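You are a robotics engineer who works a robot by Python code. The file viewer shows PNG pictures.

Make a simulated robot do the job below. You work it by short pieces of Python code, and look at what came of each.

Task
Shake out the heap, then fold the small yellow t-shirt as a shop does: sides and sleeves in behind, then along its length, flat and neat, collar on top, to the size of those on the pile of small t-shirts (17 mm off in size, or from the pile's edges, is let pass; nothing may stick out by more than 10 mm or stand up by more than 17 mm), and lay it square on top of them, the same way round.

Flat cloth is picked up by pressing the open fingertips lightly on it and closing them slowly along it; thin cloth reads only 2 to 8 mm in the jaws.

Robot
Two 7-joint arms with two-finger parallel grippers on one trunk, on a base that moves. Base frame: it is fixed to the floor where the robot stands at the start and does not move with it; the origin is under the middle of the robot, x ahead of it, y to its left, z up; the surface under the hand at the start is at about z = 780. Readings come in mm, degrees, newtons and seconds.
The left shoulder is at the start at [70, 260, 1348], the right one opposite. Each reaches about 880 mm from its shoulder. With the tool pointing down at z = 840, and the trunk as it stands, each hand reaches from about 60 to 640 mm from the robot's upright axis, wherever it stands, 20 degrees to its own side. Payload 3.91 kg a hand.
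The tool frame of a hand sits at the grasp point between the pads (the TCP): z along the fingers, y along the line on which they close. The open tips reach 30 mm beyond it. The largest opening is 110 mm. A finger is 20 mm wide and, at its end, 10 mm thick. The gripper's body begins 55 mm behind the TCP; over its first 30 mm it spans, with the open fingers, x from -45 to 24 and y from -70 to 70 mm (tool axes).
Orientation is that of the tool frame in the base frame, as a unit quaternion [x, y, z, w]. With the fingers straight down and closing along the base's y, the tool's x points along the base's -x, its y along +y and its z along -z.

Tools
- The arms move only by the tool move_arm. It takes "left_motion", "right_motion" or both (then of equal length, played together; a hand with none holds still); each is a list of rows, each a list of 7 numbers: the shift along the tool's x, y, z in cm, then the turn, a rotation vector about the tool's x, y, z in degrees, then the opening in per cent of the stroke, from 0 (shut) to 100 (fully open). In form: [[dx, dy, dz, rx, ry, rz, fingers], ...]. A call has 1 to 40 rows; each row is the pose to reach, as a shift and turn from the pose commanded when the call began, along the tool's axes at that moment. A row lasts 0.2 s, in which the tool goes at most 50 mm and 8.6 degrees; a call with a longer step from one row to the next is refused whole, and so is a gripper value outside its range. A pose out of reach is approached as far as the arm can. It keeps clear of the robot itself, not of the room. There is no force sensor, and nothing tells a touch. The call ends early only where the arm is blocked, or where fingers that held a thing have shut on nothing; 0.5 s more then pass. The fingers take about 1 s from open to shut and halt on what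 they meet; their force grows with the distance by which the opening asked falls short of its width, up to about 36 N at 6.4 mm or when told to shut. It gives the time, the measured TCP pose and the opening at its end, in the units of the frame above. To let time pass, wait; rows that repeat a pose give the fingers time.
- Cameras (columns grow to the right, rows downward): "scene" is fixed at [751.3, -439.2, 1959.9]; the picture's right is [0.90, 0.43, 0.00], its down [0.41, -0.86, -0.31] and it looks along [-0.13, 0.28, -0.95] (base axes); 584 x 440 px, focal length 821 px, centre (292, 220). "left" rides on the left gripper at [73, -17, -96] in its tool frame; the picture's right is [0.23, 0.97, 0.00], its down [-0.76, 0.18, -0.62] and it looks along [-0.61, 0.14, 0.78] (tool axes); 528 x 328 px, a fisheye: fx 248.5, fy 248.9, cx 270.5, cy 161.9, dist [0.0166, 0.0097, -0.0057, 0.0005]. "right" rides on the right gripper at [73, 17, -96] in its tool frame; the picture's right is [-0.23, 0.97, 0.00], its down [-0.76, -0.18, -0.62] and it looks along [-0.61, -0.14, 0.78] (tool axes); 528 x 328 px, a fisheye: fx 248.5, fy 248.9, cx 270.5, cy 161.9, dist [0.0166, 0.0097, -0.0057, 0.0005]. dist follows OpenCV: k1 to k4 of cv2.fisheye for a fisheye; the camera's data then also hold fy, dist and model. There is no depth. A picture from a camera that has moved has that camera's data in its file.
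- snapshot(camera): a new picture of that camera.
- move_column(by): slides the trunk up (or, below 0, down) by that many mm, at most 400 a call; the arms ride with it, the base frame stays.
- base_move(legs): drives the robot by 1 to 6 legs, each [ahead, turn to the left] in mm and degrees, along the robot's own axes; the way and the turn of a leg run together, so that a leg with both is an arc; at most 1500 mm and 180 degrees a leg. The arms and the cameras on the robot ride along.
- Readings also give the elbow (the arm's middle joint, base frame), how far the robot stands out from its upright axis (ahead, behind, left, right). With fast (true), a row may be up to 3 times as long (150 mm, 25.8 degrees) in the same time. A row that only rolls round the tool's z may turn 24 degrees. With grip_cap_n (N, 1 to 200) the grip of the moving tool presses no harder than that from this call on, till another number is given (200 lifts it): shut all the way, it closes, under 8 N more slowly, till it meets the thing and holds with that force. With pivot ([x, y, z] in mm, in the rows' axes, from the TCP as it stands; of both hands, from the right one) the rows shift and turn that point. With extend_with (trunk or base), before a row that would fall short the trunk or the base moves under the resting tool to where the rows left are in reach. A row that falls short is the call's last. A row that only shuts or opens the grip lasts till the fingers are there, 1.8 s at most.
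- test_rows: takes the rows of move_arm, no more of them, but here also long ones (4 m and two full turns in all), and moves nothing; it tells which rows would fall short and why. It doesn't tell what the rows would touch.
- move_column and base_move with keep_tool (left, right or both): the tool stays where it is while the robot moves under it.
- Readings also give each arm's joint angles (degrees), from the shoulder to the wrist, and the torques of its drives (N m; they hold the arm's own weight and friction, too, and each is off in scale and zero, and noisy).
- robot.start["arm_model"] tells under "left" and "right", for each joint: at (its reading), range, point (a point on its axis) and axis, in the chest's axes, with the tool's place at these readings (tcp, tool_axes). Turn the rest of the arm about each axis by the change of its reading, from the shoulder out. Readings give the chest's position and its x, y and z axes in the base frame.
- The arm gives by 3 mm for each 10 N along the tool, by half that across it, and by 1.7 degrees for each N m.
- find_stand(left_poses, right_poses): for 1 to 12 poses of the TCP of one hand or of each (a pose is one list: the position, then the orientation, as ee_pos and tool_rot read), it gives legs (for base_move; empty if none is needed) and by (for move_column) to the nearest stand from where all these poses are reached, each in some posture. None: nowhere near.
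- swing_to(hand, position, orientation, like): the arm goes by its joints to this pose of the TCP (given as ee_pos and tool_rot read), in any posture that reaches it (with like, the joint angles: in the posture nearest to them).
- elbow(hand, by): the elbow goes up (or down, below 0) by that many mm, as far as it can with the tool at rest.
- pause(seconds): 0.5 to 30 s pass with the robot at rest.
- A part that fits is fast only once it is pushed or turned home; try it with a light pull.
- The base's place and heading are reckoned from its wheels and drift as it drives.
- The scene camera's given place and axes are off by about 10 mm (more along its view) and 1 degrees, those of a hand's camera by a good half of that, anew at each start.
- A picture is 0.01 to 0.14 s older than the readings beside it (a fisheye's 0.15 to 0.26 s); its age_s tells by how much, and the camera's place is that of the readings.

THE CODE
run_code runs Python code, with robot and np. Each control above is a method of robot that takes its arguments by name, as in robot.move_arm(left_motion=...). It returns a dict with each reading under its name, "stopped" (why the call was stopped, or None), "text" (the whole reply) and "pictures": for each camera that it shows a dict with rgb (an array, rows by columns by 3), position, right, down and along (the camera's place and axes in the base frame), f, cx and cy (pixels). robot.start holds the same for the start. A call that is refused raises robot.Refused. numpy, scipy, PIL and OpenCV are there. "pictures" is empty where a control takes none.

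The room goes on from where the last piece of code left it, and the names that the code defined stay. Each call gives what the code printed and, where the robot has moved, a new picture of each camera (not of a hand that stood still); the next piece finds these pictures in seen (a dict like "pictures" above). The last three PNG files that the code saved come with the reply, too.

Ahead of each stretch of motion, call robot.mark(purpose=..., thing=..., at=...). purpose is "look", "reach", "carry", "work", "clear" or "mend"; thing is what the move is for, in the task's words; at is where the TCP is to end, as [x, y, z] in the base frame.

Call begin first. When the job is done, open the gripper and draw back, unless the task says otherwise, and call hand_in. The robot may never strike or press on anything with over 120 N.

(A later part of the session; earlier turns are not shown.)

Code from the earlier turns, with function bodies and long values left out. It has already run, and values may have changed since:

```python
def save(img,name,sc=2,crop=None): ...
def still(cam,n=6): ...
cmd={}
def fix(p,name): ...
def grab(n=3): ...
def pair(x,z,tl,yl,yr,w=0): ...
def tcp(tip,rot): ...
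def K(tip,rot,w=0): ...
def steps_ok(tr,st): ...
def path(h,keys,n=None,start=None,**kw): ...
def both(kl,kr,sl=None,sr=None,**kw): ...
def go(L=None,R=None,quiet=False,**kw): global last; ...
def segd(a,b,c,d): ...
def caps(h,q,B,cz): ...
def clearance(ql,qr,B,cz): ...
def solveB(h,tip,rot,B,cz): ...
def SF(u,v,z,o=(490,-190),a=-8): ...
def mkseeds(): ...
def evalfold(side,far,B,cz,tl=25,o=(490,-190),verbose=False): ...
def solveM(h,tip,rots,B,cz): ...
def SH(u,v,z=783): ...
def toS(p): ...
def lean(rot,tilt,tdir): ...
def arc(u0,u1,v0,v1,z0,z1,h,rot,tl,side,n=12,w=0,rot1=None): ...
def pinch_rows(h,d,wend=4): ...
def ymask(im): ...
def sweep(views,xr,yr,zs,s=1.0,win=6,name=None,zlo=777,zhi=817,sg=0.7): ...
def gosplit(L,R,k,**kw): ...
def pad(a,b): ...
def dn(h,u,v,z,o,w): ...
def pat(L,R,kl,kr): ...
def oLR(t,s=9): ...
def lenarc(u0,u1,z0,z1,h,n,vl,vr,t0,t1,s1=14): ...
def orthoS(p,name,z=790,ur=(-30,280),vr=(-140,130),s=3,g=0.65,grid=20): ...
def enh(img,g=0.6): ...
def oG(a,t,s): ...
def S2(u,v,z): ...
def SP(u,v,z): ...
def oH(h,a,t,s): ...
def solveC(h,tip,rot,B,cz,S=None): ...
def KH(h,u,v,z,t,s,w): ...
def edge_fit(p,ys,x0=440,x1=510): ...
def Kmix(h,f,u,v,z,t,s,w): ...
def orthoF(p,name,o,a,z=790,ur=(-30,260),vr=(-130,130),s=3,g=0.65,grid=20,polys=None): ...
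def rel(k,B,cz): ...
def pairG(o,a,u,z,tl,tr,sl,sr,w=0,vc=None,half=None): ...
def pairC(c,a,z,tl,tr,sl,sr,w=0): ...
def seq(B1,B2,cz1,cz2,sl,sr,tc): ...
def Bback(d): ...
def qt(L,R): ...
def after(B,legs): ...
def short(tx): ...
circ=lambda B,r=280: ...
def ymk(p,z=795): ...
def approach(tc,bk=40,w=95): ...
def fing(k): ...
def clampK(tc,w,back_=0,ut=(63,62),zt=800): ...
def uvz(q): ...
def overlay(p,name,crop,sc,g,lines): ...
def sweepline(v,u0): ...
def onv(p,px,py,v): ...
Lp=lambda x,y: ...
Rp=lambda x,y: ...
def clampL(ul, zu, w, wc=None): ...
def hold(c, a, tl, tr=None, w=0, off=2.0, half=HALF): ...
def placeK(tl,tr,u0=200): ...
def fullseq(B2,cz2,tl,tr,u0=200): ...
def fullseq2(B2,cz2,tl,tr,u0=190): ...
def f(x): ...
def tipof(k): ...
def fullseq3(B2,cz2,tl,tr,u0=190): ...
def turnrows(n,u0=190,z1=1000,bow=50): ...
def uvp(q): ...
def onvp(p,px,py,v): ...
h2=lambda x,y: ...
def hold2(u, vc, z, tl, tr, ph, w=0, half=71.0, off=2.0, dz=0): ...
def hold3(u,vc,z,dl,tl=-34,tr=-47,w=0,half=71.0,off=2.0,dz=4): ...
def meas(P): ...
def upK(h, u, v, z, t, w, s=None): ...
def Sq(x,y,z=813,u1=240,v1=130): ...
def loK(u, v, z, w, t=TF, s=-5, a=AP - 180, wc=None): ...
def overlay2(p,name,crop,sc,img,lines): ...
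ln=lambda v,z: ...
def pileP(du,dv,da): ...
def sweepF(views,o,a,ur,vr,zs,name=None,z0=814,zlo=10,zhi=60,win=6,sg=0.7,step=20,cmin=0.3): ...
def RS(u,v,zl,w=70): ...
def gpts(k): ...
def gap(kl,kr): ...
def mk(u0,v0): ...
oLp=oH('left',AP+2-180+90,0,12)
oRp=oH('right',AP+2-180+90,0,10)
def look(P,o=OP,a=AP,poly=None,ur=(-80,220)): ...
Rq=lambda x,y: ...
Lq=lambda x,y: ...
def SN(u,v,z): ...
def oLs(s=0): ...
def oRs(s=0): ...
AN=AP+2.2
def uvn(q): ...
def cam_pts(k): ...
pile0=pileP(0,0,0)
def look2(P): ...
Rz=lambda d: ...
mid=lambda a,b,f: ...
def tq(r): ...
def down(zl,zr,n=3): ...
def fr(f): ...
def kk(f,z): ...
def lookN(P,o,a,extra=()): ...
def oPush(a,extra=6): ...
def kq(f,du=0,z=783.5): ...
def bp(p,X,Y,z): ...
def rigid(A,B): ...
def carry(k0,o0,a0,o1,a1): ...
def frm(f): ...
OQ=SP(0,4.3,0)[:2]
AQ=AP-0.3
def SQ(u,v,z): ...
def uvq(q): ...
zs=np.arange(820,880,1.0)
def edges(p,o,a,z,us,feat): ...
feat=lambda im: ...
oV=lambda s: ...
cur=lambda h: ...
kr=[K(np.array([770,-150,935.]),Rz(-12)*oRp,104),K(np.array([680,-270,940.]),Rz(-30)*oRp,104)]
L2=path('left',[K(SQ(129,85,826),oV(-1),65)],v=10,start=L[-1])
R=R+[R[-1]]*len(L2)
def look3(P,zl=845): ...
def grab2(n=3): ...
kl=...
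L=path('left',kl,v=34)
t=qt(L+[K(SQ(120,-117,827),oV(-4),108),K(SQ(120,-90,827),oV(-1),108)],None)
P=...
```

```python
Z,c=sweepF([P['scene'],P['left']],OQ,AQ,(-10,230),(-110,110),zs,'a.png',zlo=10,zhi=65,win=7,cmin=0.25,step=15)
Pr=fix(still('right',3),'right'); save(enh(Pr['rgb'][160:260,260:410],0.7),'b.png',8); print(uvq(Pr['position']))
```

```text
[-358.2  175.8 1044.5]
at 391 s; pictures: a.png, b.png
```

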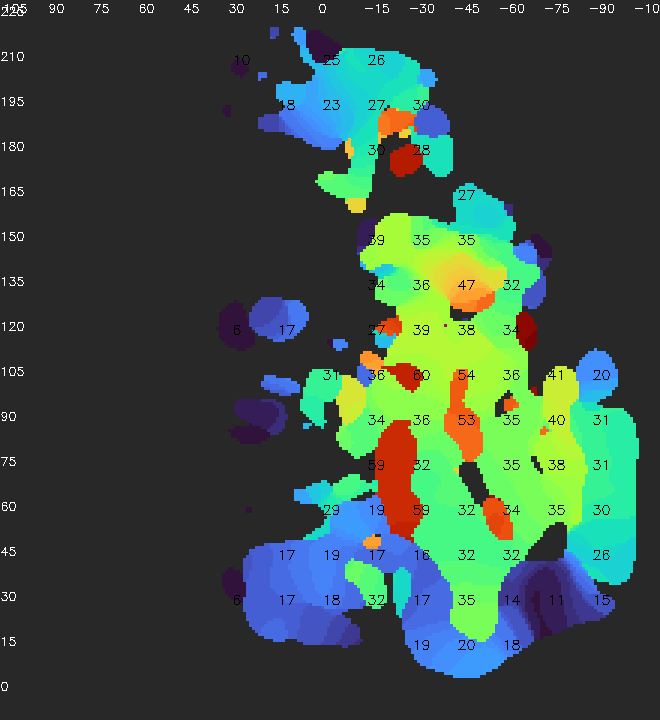

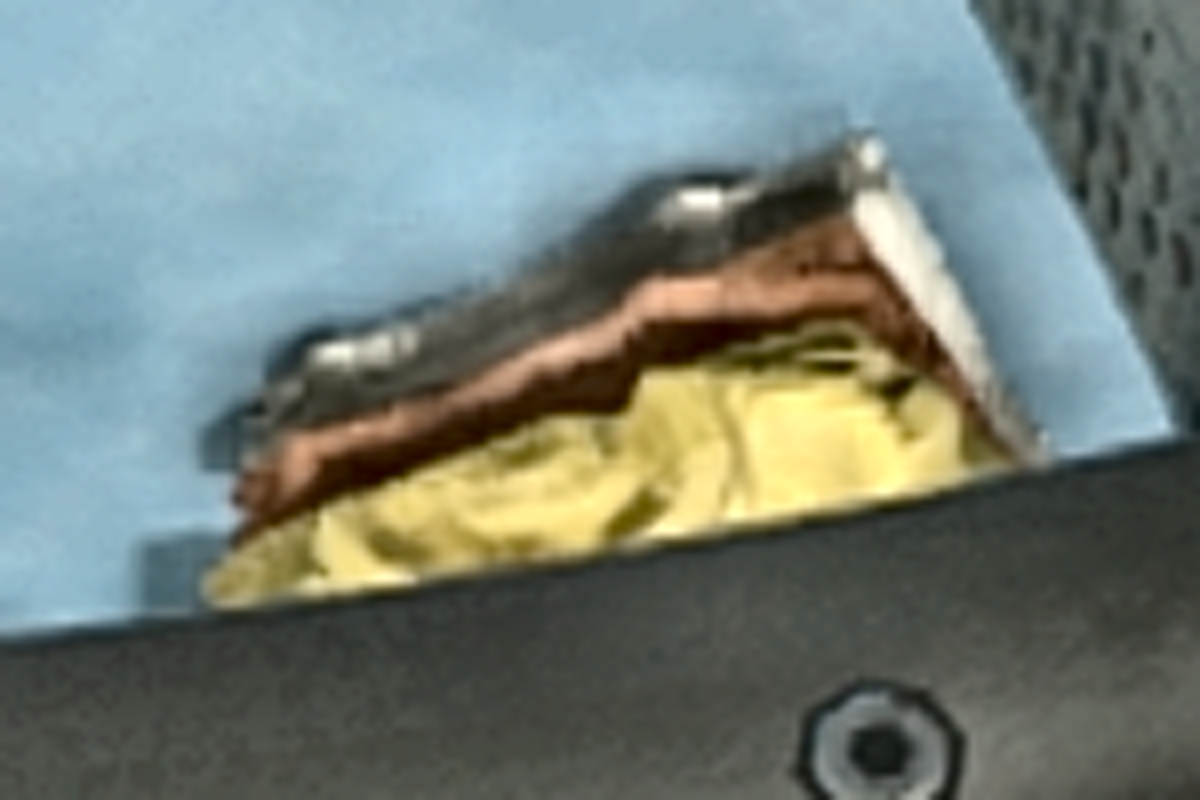

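```python
L=path('left',[K(SQ(120,-117,826.5),oV(-4),108)],v=30)
L+=path('left',[K(SQ(120,-89,826.5),oV(-1),108)],v=10,start=L[-1])
L+=path('left',[K(SQ(120,-112,827.5),oV(-3),108),K(SQ(120,-113,865),oV(-3),104),K(SQ(118,-70,912),oV(0),90),K(SQ(115,-20,925),oV(2),80)],v=26,start=L[-1])
print(len(L),max(cam_pts(k)[:,0].max() for k in L)); print([np.round(uvq(tipof(k))) for k in L]); t=qt(L,None); print(t)
if 'fall short' not in t and max(cam_pts(k)[:,0].max() for k in L)<1082:
    robot.mark(purpose='work',thing='square the far edge of the yellow t-shirt on the pile',at=[float(x) for x in K(SQ(120,-89,826.5),oV(-1),108)[0]])
    go(L,None)
    P=grab2(3); PG=P; look3(P)
    print(edges(P['scene'],OQ,AQ,845,range(20,220,10),feat).T)
    print(edges(P['left'],OQ,AQ,845,range(20,220,10),feat).T)
    Z,c=sweepF([P['scene'],P['left']],OQ,AQ,(-10,230),(-110,110),zs,'c.png',zlo=10,zhi=65,win=7,cmin=0.25,step=15)
```

```text
17 1073.8429047904242
[array([ 120., -116.,  885.]), array([ 120., -116.,  861.]), array([ 120., -117.,  837.]), array([ 120., -117.,  826.]), array([ 120., -113.,  826.]), array([ 120., -103.,  826.]), array([120., -93., 826.]), array([120., -89., 826.]), array([ 120., -102.,  827.]), array([ 120., -112.,  832.]), array([ 120., -113.,  859.]), array([ 120., -108.,  879.]), array([119., -92., 898.]), array([118., -72., 911.]), array([117., -53., 919.]), array([116., -30., 924.]), array([115., -20., 925.])]
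every row is in reach
t 394.7 stopped None base [363.3, 46.4, -16.4] chest [364.6, 47.0, 1295.4]
left [886.7, 101.0, 954.8] err [ 0.   0.4 -0.2] 0.2 w 79.2 j [92.9, 27.1, -111.1, 105.1, -70.4, -0.6, -6.3] elb [882.0, 320.0, 1302.0]
right [676.9, -273.7, 969.3] err [ 0.1  0.4 -0.2] 0.3 w 103.3 j [87.1, 42.5, -102.4, 132.9, -71.0, -14.6, 108.2] elb [579.0, -529.9, 1274.0]
[ 133.1  -92.  1044.9]
[[ 20.    30.    40.    50.    60.    70.    80.    90.   100.   110.
  120.   130.   140.   150.   160.   170.   180.   190.   200.   210.  ]
 [ 94.5   93.75  93.    92.75  91.75  91.5   90.75  88.75  89.    90.
   90.    89.75  88.75  87.75  87.    86.25  86.5   86.75  86.5   87.25]
 [-92.5  -93.25 -93.5  -93.25 -93.25 -93.5  -94.      nan    nan    nan
     nan    nan    nan    nan  -5.75  -6.5   -6.25    nan  -6.25  19.  ]]
[[ 20.    30.    40.    50.    60.    70.    80.    90.   100.   110.
  120.   130.   140.   150.   160.   170.   180.   190.   200.   210.  ]
 [-31.25  66.75  78.25  85.5   86.25  87.5   91.75  93.75  94.    94.
   93.    92.5   92.5   90.5   89.25  88.    88.25  31.    40.25  46.5 ]
 [-85.   -90.25 -91.   -90.5  -90.25 -90.75    nan    nan    nan    nan
     nan    nan    nan    nan    nan    nan    nan    nan    nan    nan]]
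at 395 s; pictures: scene, left, a.png, b.png, c.png
```

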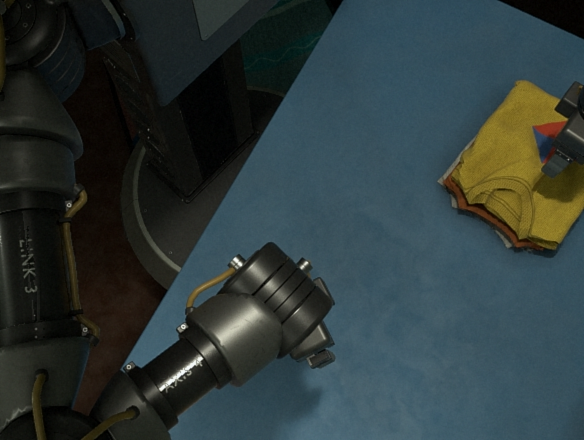

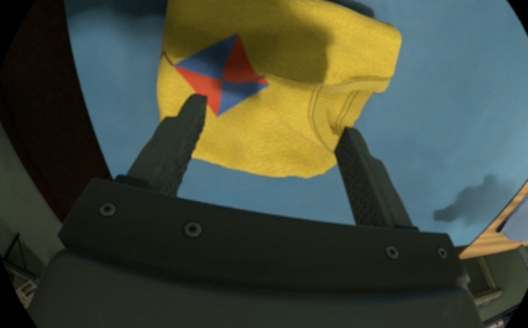

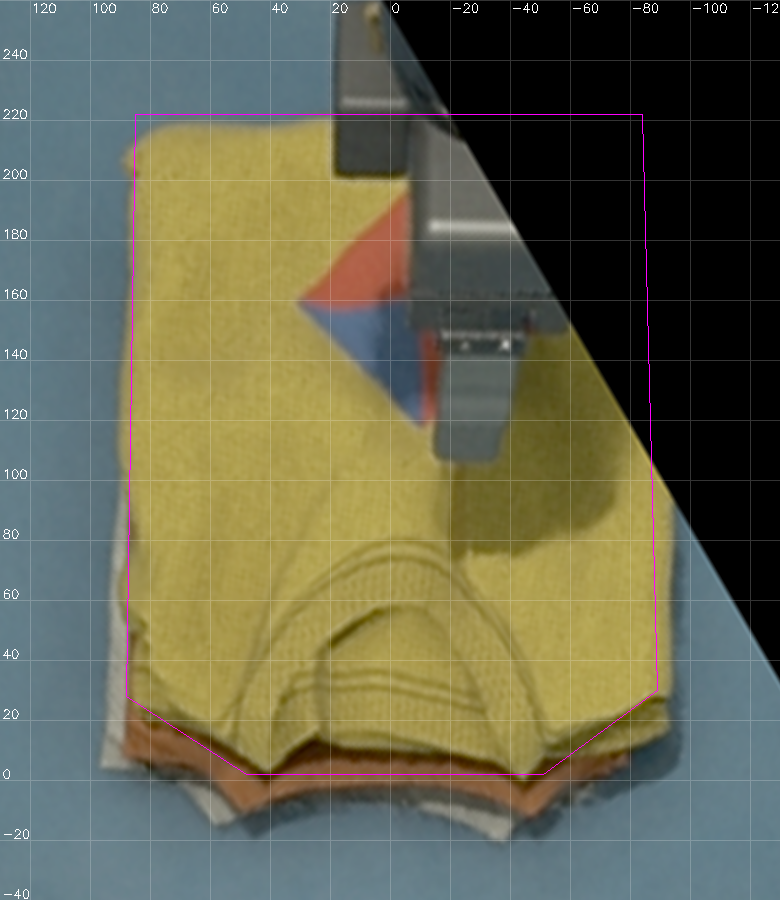

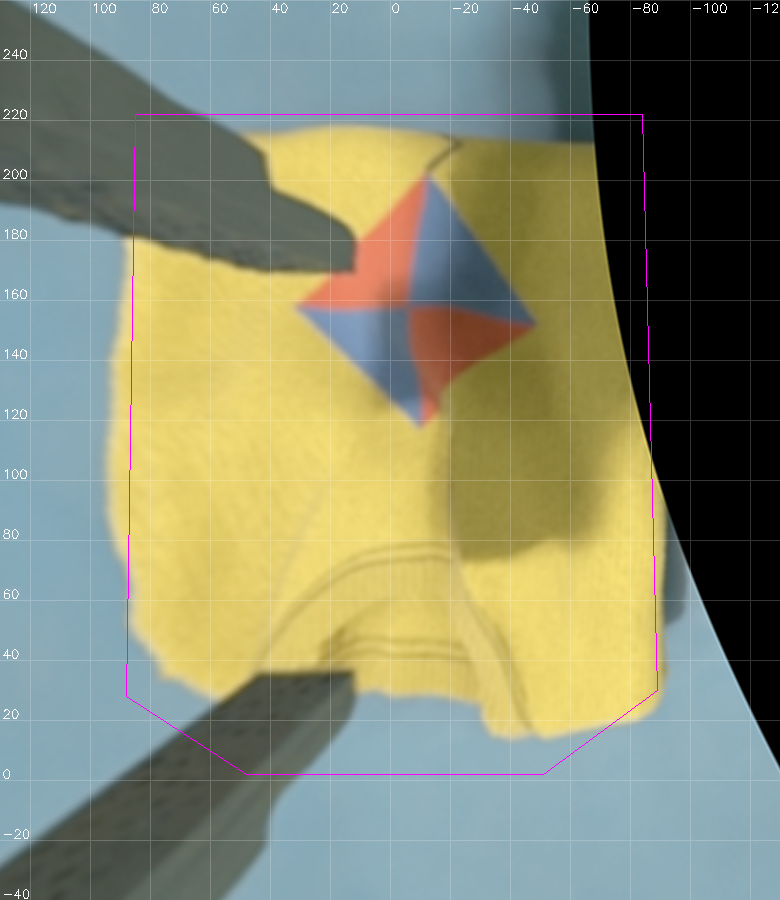

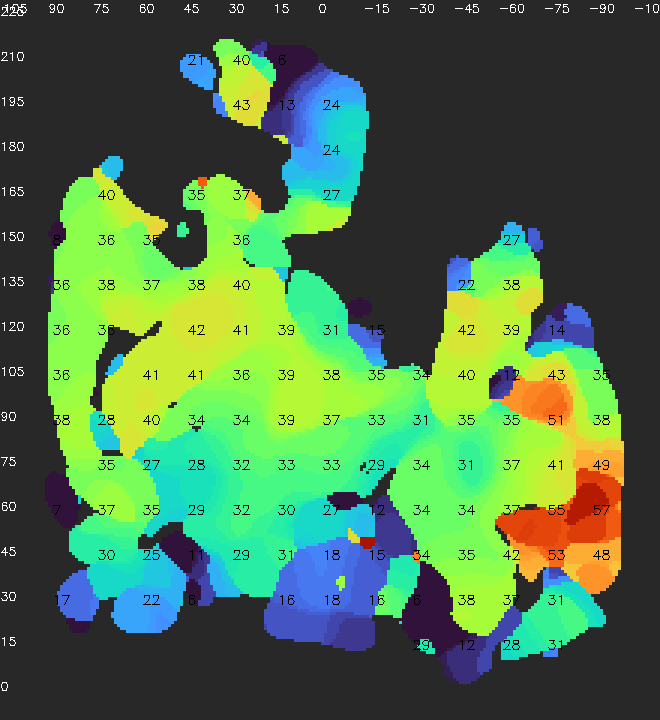

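```python
o1=oV(0); o2=Rz(25)*oV(0)
c1=(150,52); w1=64; c2=(95,-54); w2=44
for c,o,w in ((c1,o1,w1),(c2,o2,w2)):
    print([uvq(SQ(*c,835)+o.apply([0,s*(w/2+5),0])) for s in(-1,1)])
L=path('left',[K(SQ(142,38,895),o1,w1),K(SQ(*c1,862),o1,w1)],v=32)
L+=[K(SQ(*c1,z),o1,w1) for z in (848,839,835,835,846,864)]
L+=path('left',[K(SQ(138,30,880),Rz(6)*o1,60),K(SQ(104,-36,880),o2,w2),K(SQ(*c2,864),o2,w2)],v=32,start=L[-1])
L+=[K(SQ(*c2,z),o2,w2) for z in (849,840,836,836,847,868)]
L+=path('left',[K(SQ(103,-45,900),Rz(18)*o1,60),K(SQ(125,-22,930),oV(2),100)],v=32,start=L[-1])
print(len(L),steps_ok(L,cmd['left']),max(cam_pts(k)[:,0].max() for k in L)); print([np.round(uvq(tipof(k))) for k in L]); t=qt(L,None); print(t)
if 'fall short' not in t and max(cam_pts(k)[:,0].max() for k in L)<1082:
    robot.mark(purpose='work',thing='pat the yellow t-shirt flat',at=[float(x) for x in K(SQ(*c2,836),o2,w2)[0]])
    go(L,None)
    P=grab2(3); PH=P; look3(P)
    print(edges(P['scene'],OQ,AQ,845,range(20,220,10),feat).T)
    Z,c=sweepF([P['scene'],P['left']],OQ,AQ,(-10,230),(-110,110),zs,'c.png',zlo=10,zhi=65,win=7,cmin=0.25,step=15)
```

```text
[array([187.,  52., 835.]), array([113.,  52., 835.])]
[array([119.5, -42.6, 835. ]), array([ 70.5, -65.4, 835. ])]
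28 True 1016.7268648735665
[array([120.,  -8., 923.]), array([132.,  18., 912.]), array([141.,  36., 897.]), array([148.,  49., 874.]), array([150.,  52., 862.]), array([150.,  52., 848.]), array([150.,  52., 839.]), array([150.,  52., 835.]), array([150.,  52., 835.]), array([150.,  52., 846.]), array([150.,  52., 864.]), array([145.,  44., 872.]), array([134.,  22., 880.]), array([122.,  -2., 880.]), array([110., -25., 880.]), array([ 99., -46., 874.]), array([ 95., -54., 864.]), array([ 95., -54., 849.]), array([ 95., -54., 840.]), array([ 95., -54., 836.]), array([ 95., -54., 836.]), array([ 95., -54., 847.]), array([ 95., -54., 868.]), array([ 98., -51., 881.]), array([105., -43., 904.]), array([113., -34., 919.]), array([121., -26., 929.]), array([125., -22., 930.])]
every row is in reach
t 400.8 stopped None base [363.3, 46.4, -16.4] chest [364.7, 46.8, 1299.4]
left [890.2, 109.8, 960.0] err [-0.1 -0.3  0. ] 0.3 w 99.8 j [93.2, 28.4, -111.4, 105.4, -70.3, -0.5, -7.5] elb [881.0, 328.0, 1308.0]
right [677.0, -273.8, 969.2] err [ 0.2  0.3 -0.3] 0.3 w 103.3 j [86.5, 42.5, -102.6, 132.5, -70.7, -15.1, 107.7] elb [579.0, -530.0, 1275.0]
[ 142.   -94.1 1050.2]
[[ 20.    30.    40.    50.    60.    70.    80.    90.   100.   110.
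  120.   130.   140.   150.   160.   170.   180.   190.   200.   210.  ]
 [ 94.5   93.5   93.    92.5   92.    91.75  90.25  90.    91.    91.
   89.    89.75  90.25  90.    89.5   88.25  87.5   87.5   86.5   87.5 ]
 [-92.5  -95.25 -95.5  -95.75 -96.   -96.25    nan    nan    nan    nan
     nan    nan    nan    nan    nan    nan  -8.    -8.25    nan  -8.  ]]
at 401 s; pictures: scene, left, a.png, b.png, c.png
```

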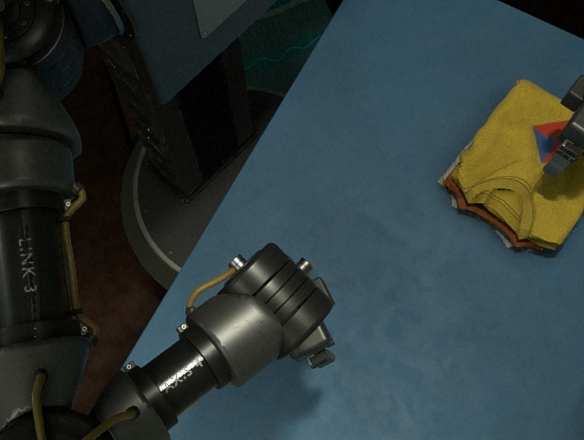

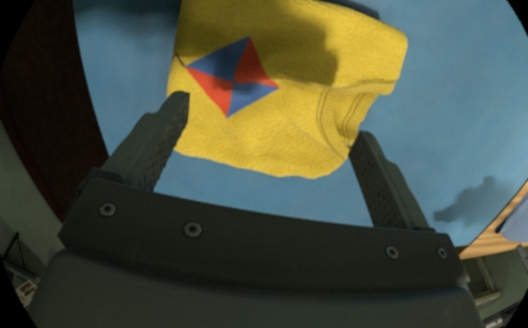

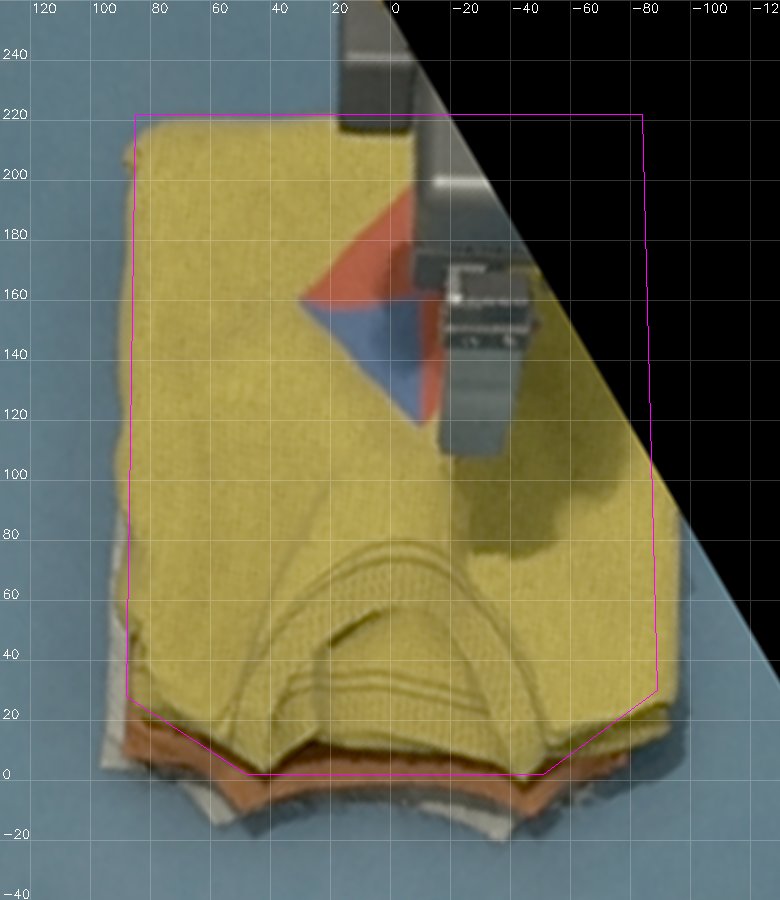

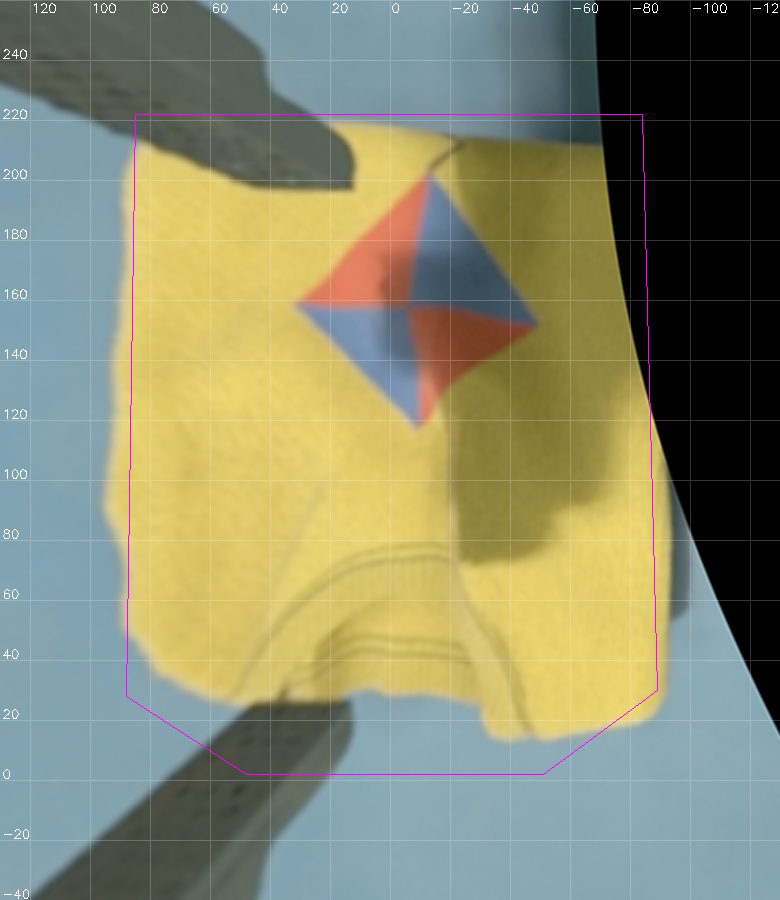

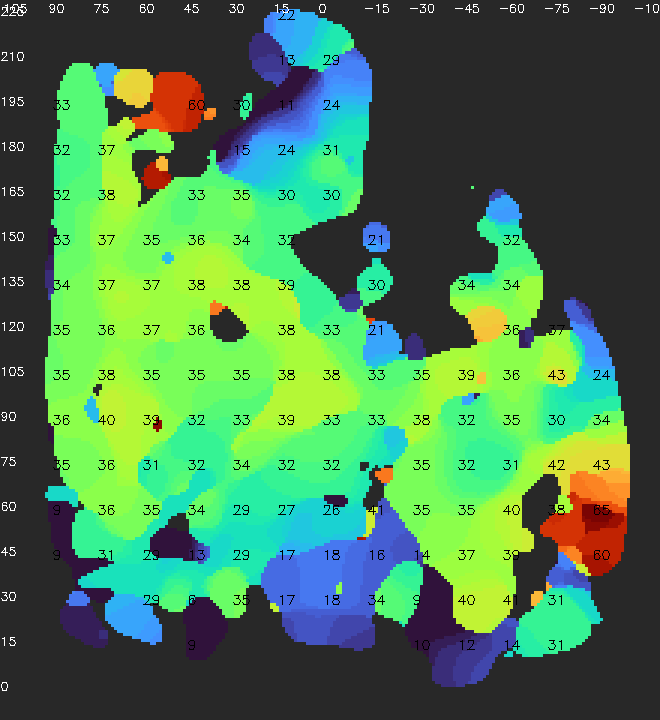

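```python
oE=Rz(8)*oLp
L=path('left',[K(SQ(210,0,938),mid(cmd['left'][1],oE,0.5),106),K(SQ(310,25,935),oE,110)],v=36)
t=qt(L,None); print(len(L),t,np.round(L[-1][0]))
if 'fall short' not in t:
    robot.mark(purpose='clear',thing='yellow t-shirt on the pile',at=[float(x) for x in L[-1][0]])
    go(L,None)
    P=grab2(4); PI=P; look3(P)
    print(edges(P['scene'],OQ,AQ,845,range(20,220,10),feat).T)
    print(edges(P['left'],OQ,AQ,845,range(20,220,10),feat).T)
    save(enh(P['left']['rgb'][60:260,130:410],0.6),'c.png',4.5)
```

```text
17 every row is in reach [874. 307. 964.]
t 404.6 stopped None base [363.3, 46.4, -16.4] chest [364.7, 47.1, 1298.4]
left [873.5, 306.5, 964.1] err [-0.2 -0.3 -0.2] 0.2 w 108.8 j [87.7, 68.7, -103.8, 117.9, -65.1, -2.9, 64.2] elb [759.0, 559.0, 1285.0]
right [677.0, -273.7, 969.3] err [ 0.2  0.4 -0.2] 0.2 w 103.3 j [86.7, 42.5, -102.5, 132.6, -70.8, -15.0, 107.9] elb [579.0, -530.0, 1274.0]
[ 397.6   59.6 1040.2]
[[ 20.    30.    40.    50.    60.    70.    80.    90.   100.   110.
  120.   130.   140.   150.   160.   170.   180.   190.   200.   210.  ]
 [ 94.25  93.5   93.    92.5   92.25  91.75  90.25  90.    91.    91.
   89.    89.75  90.25  90.    89.5   88.25  87.5   87.5   86.5   87.5 ]
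 [-92.5  -95.25 -95.5  -95.75 -96.   -96.25    nan    nan    nan    nan
     nan    nan    nan    nan    nan    nan    nan    nan    nan    nan]]
[[ 20.    30.    40.    50.    60.    70.    80.    90.   100.   110.
  120.   130.   140.   150.   160.   170.   180.   190.   200.   210.  ]
 [ 50.25  52.25  80.    86.5   88.75  90.75  91.25  91.5   92.    92.
   90.75  90.25  90.75  91.    90.75  89.75  88.75  88.25  86.5   87.  ]
 [ 40.5   25.25 -68.5  -96.5  -94.5  -93.25 -92.75 -92.75 -92.5  -91.75
  -90.75 -90.25 -90.   -90.25 -90.5  -91.25 -91.25 -90.25 -89.5  -87.5 ]]
at 405 s; pictures: scene, left, a.png, b.png, c.png
```

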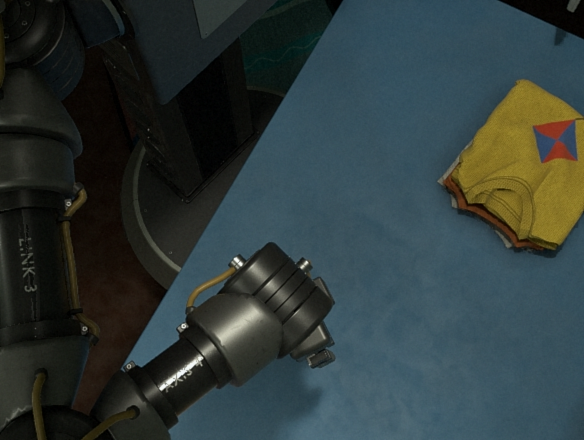

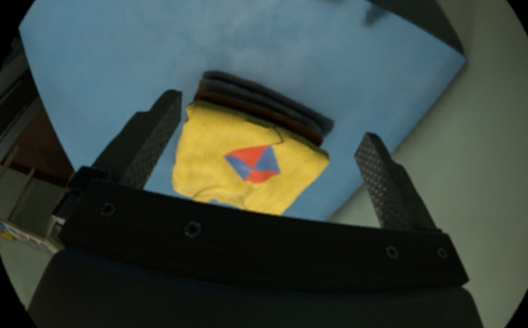

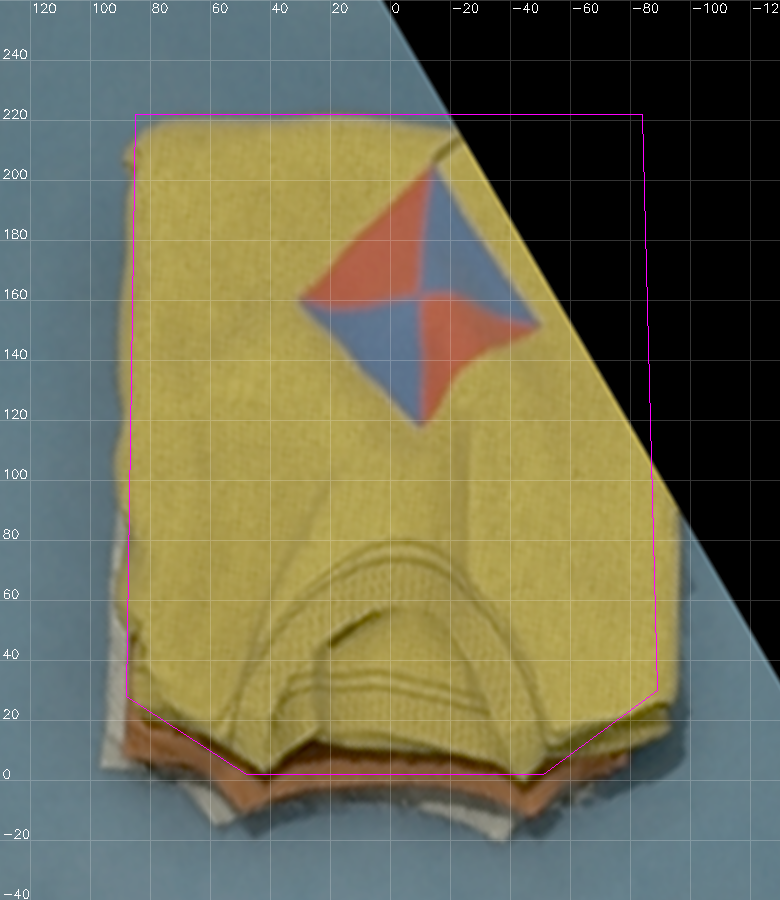

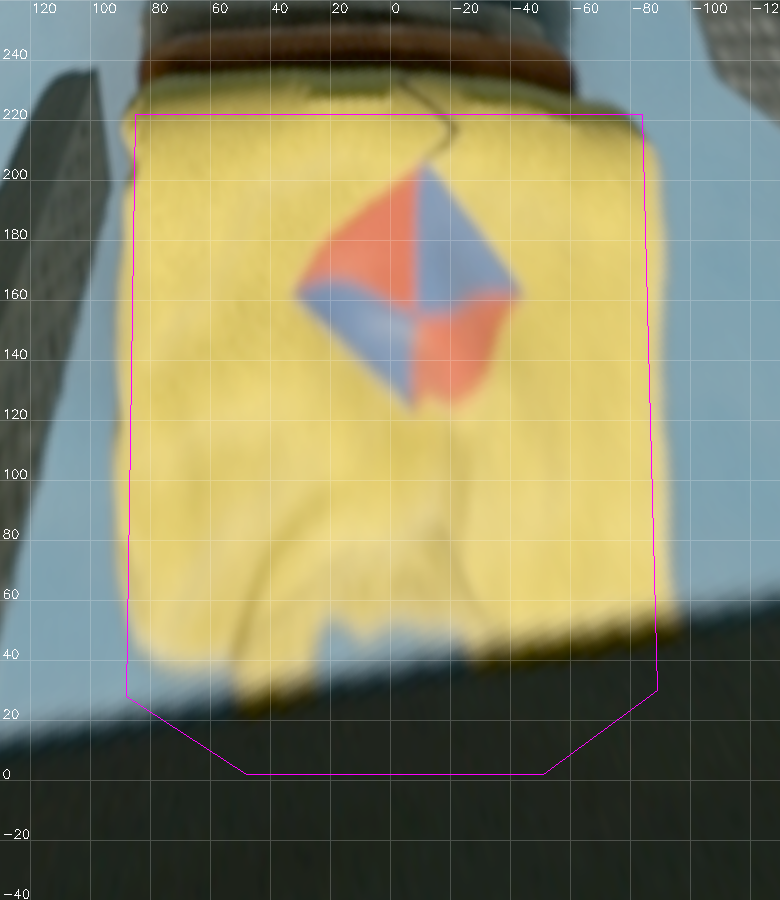

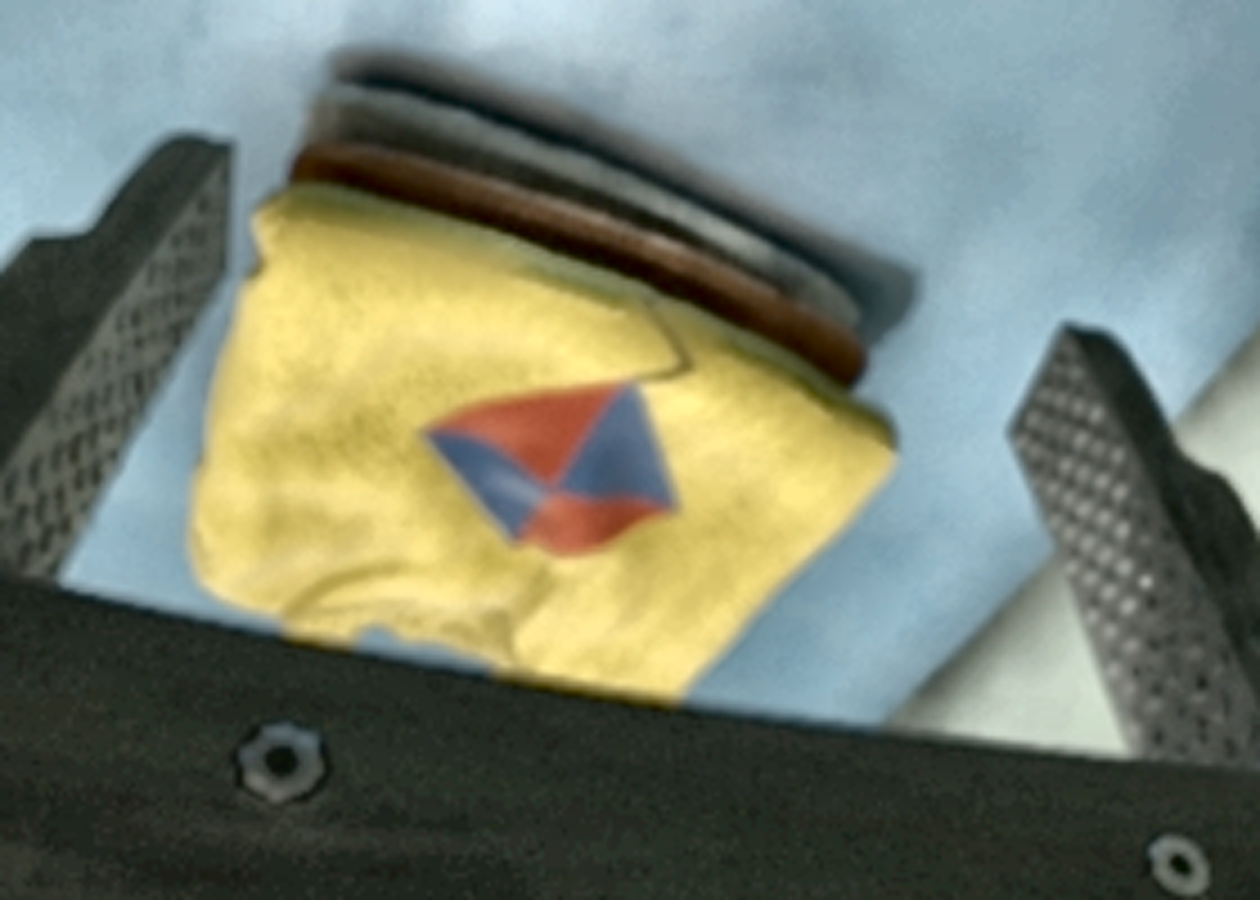

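Request:
hand_in()

```text
Handed in.
```

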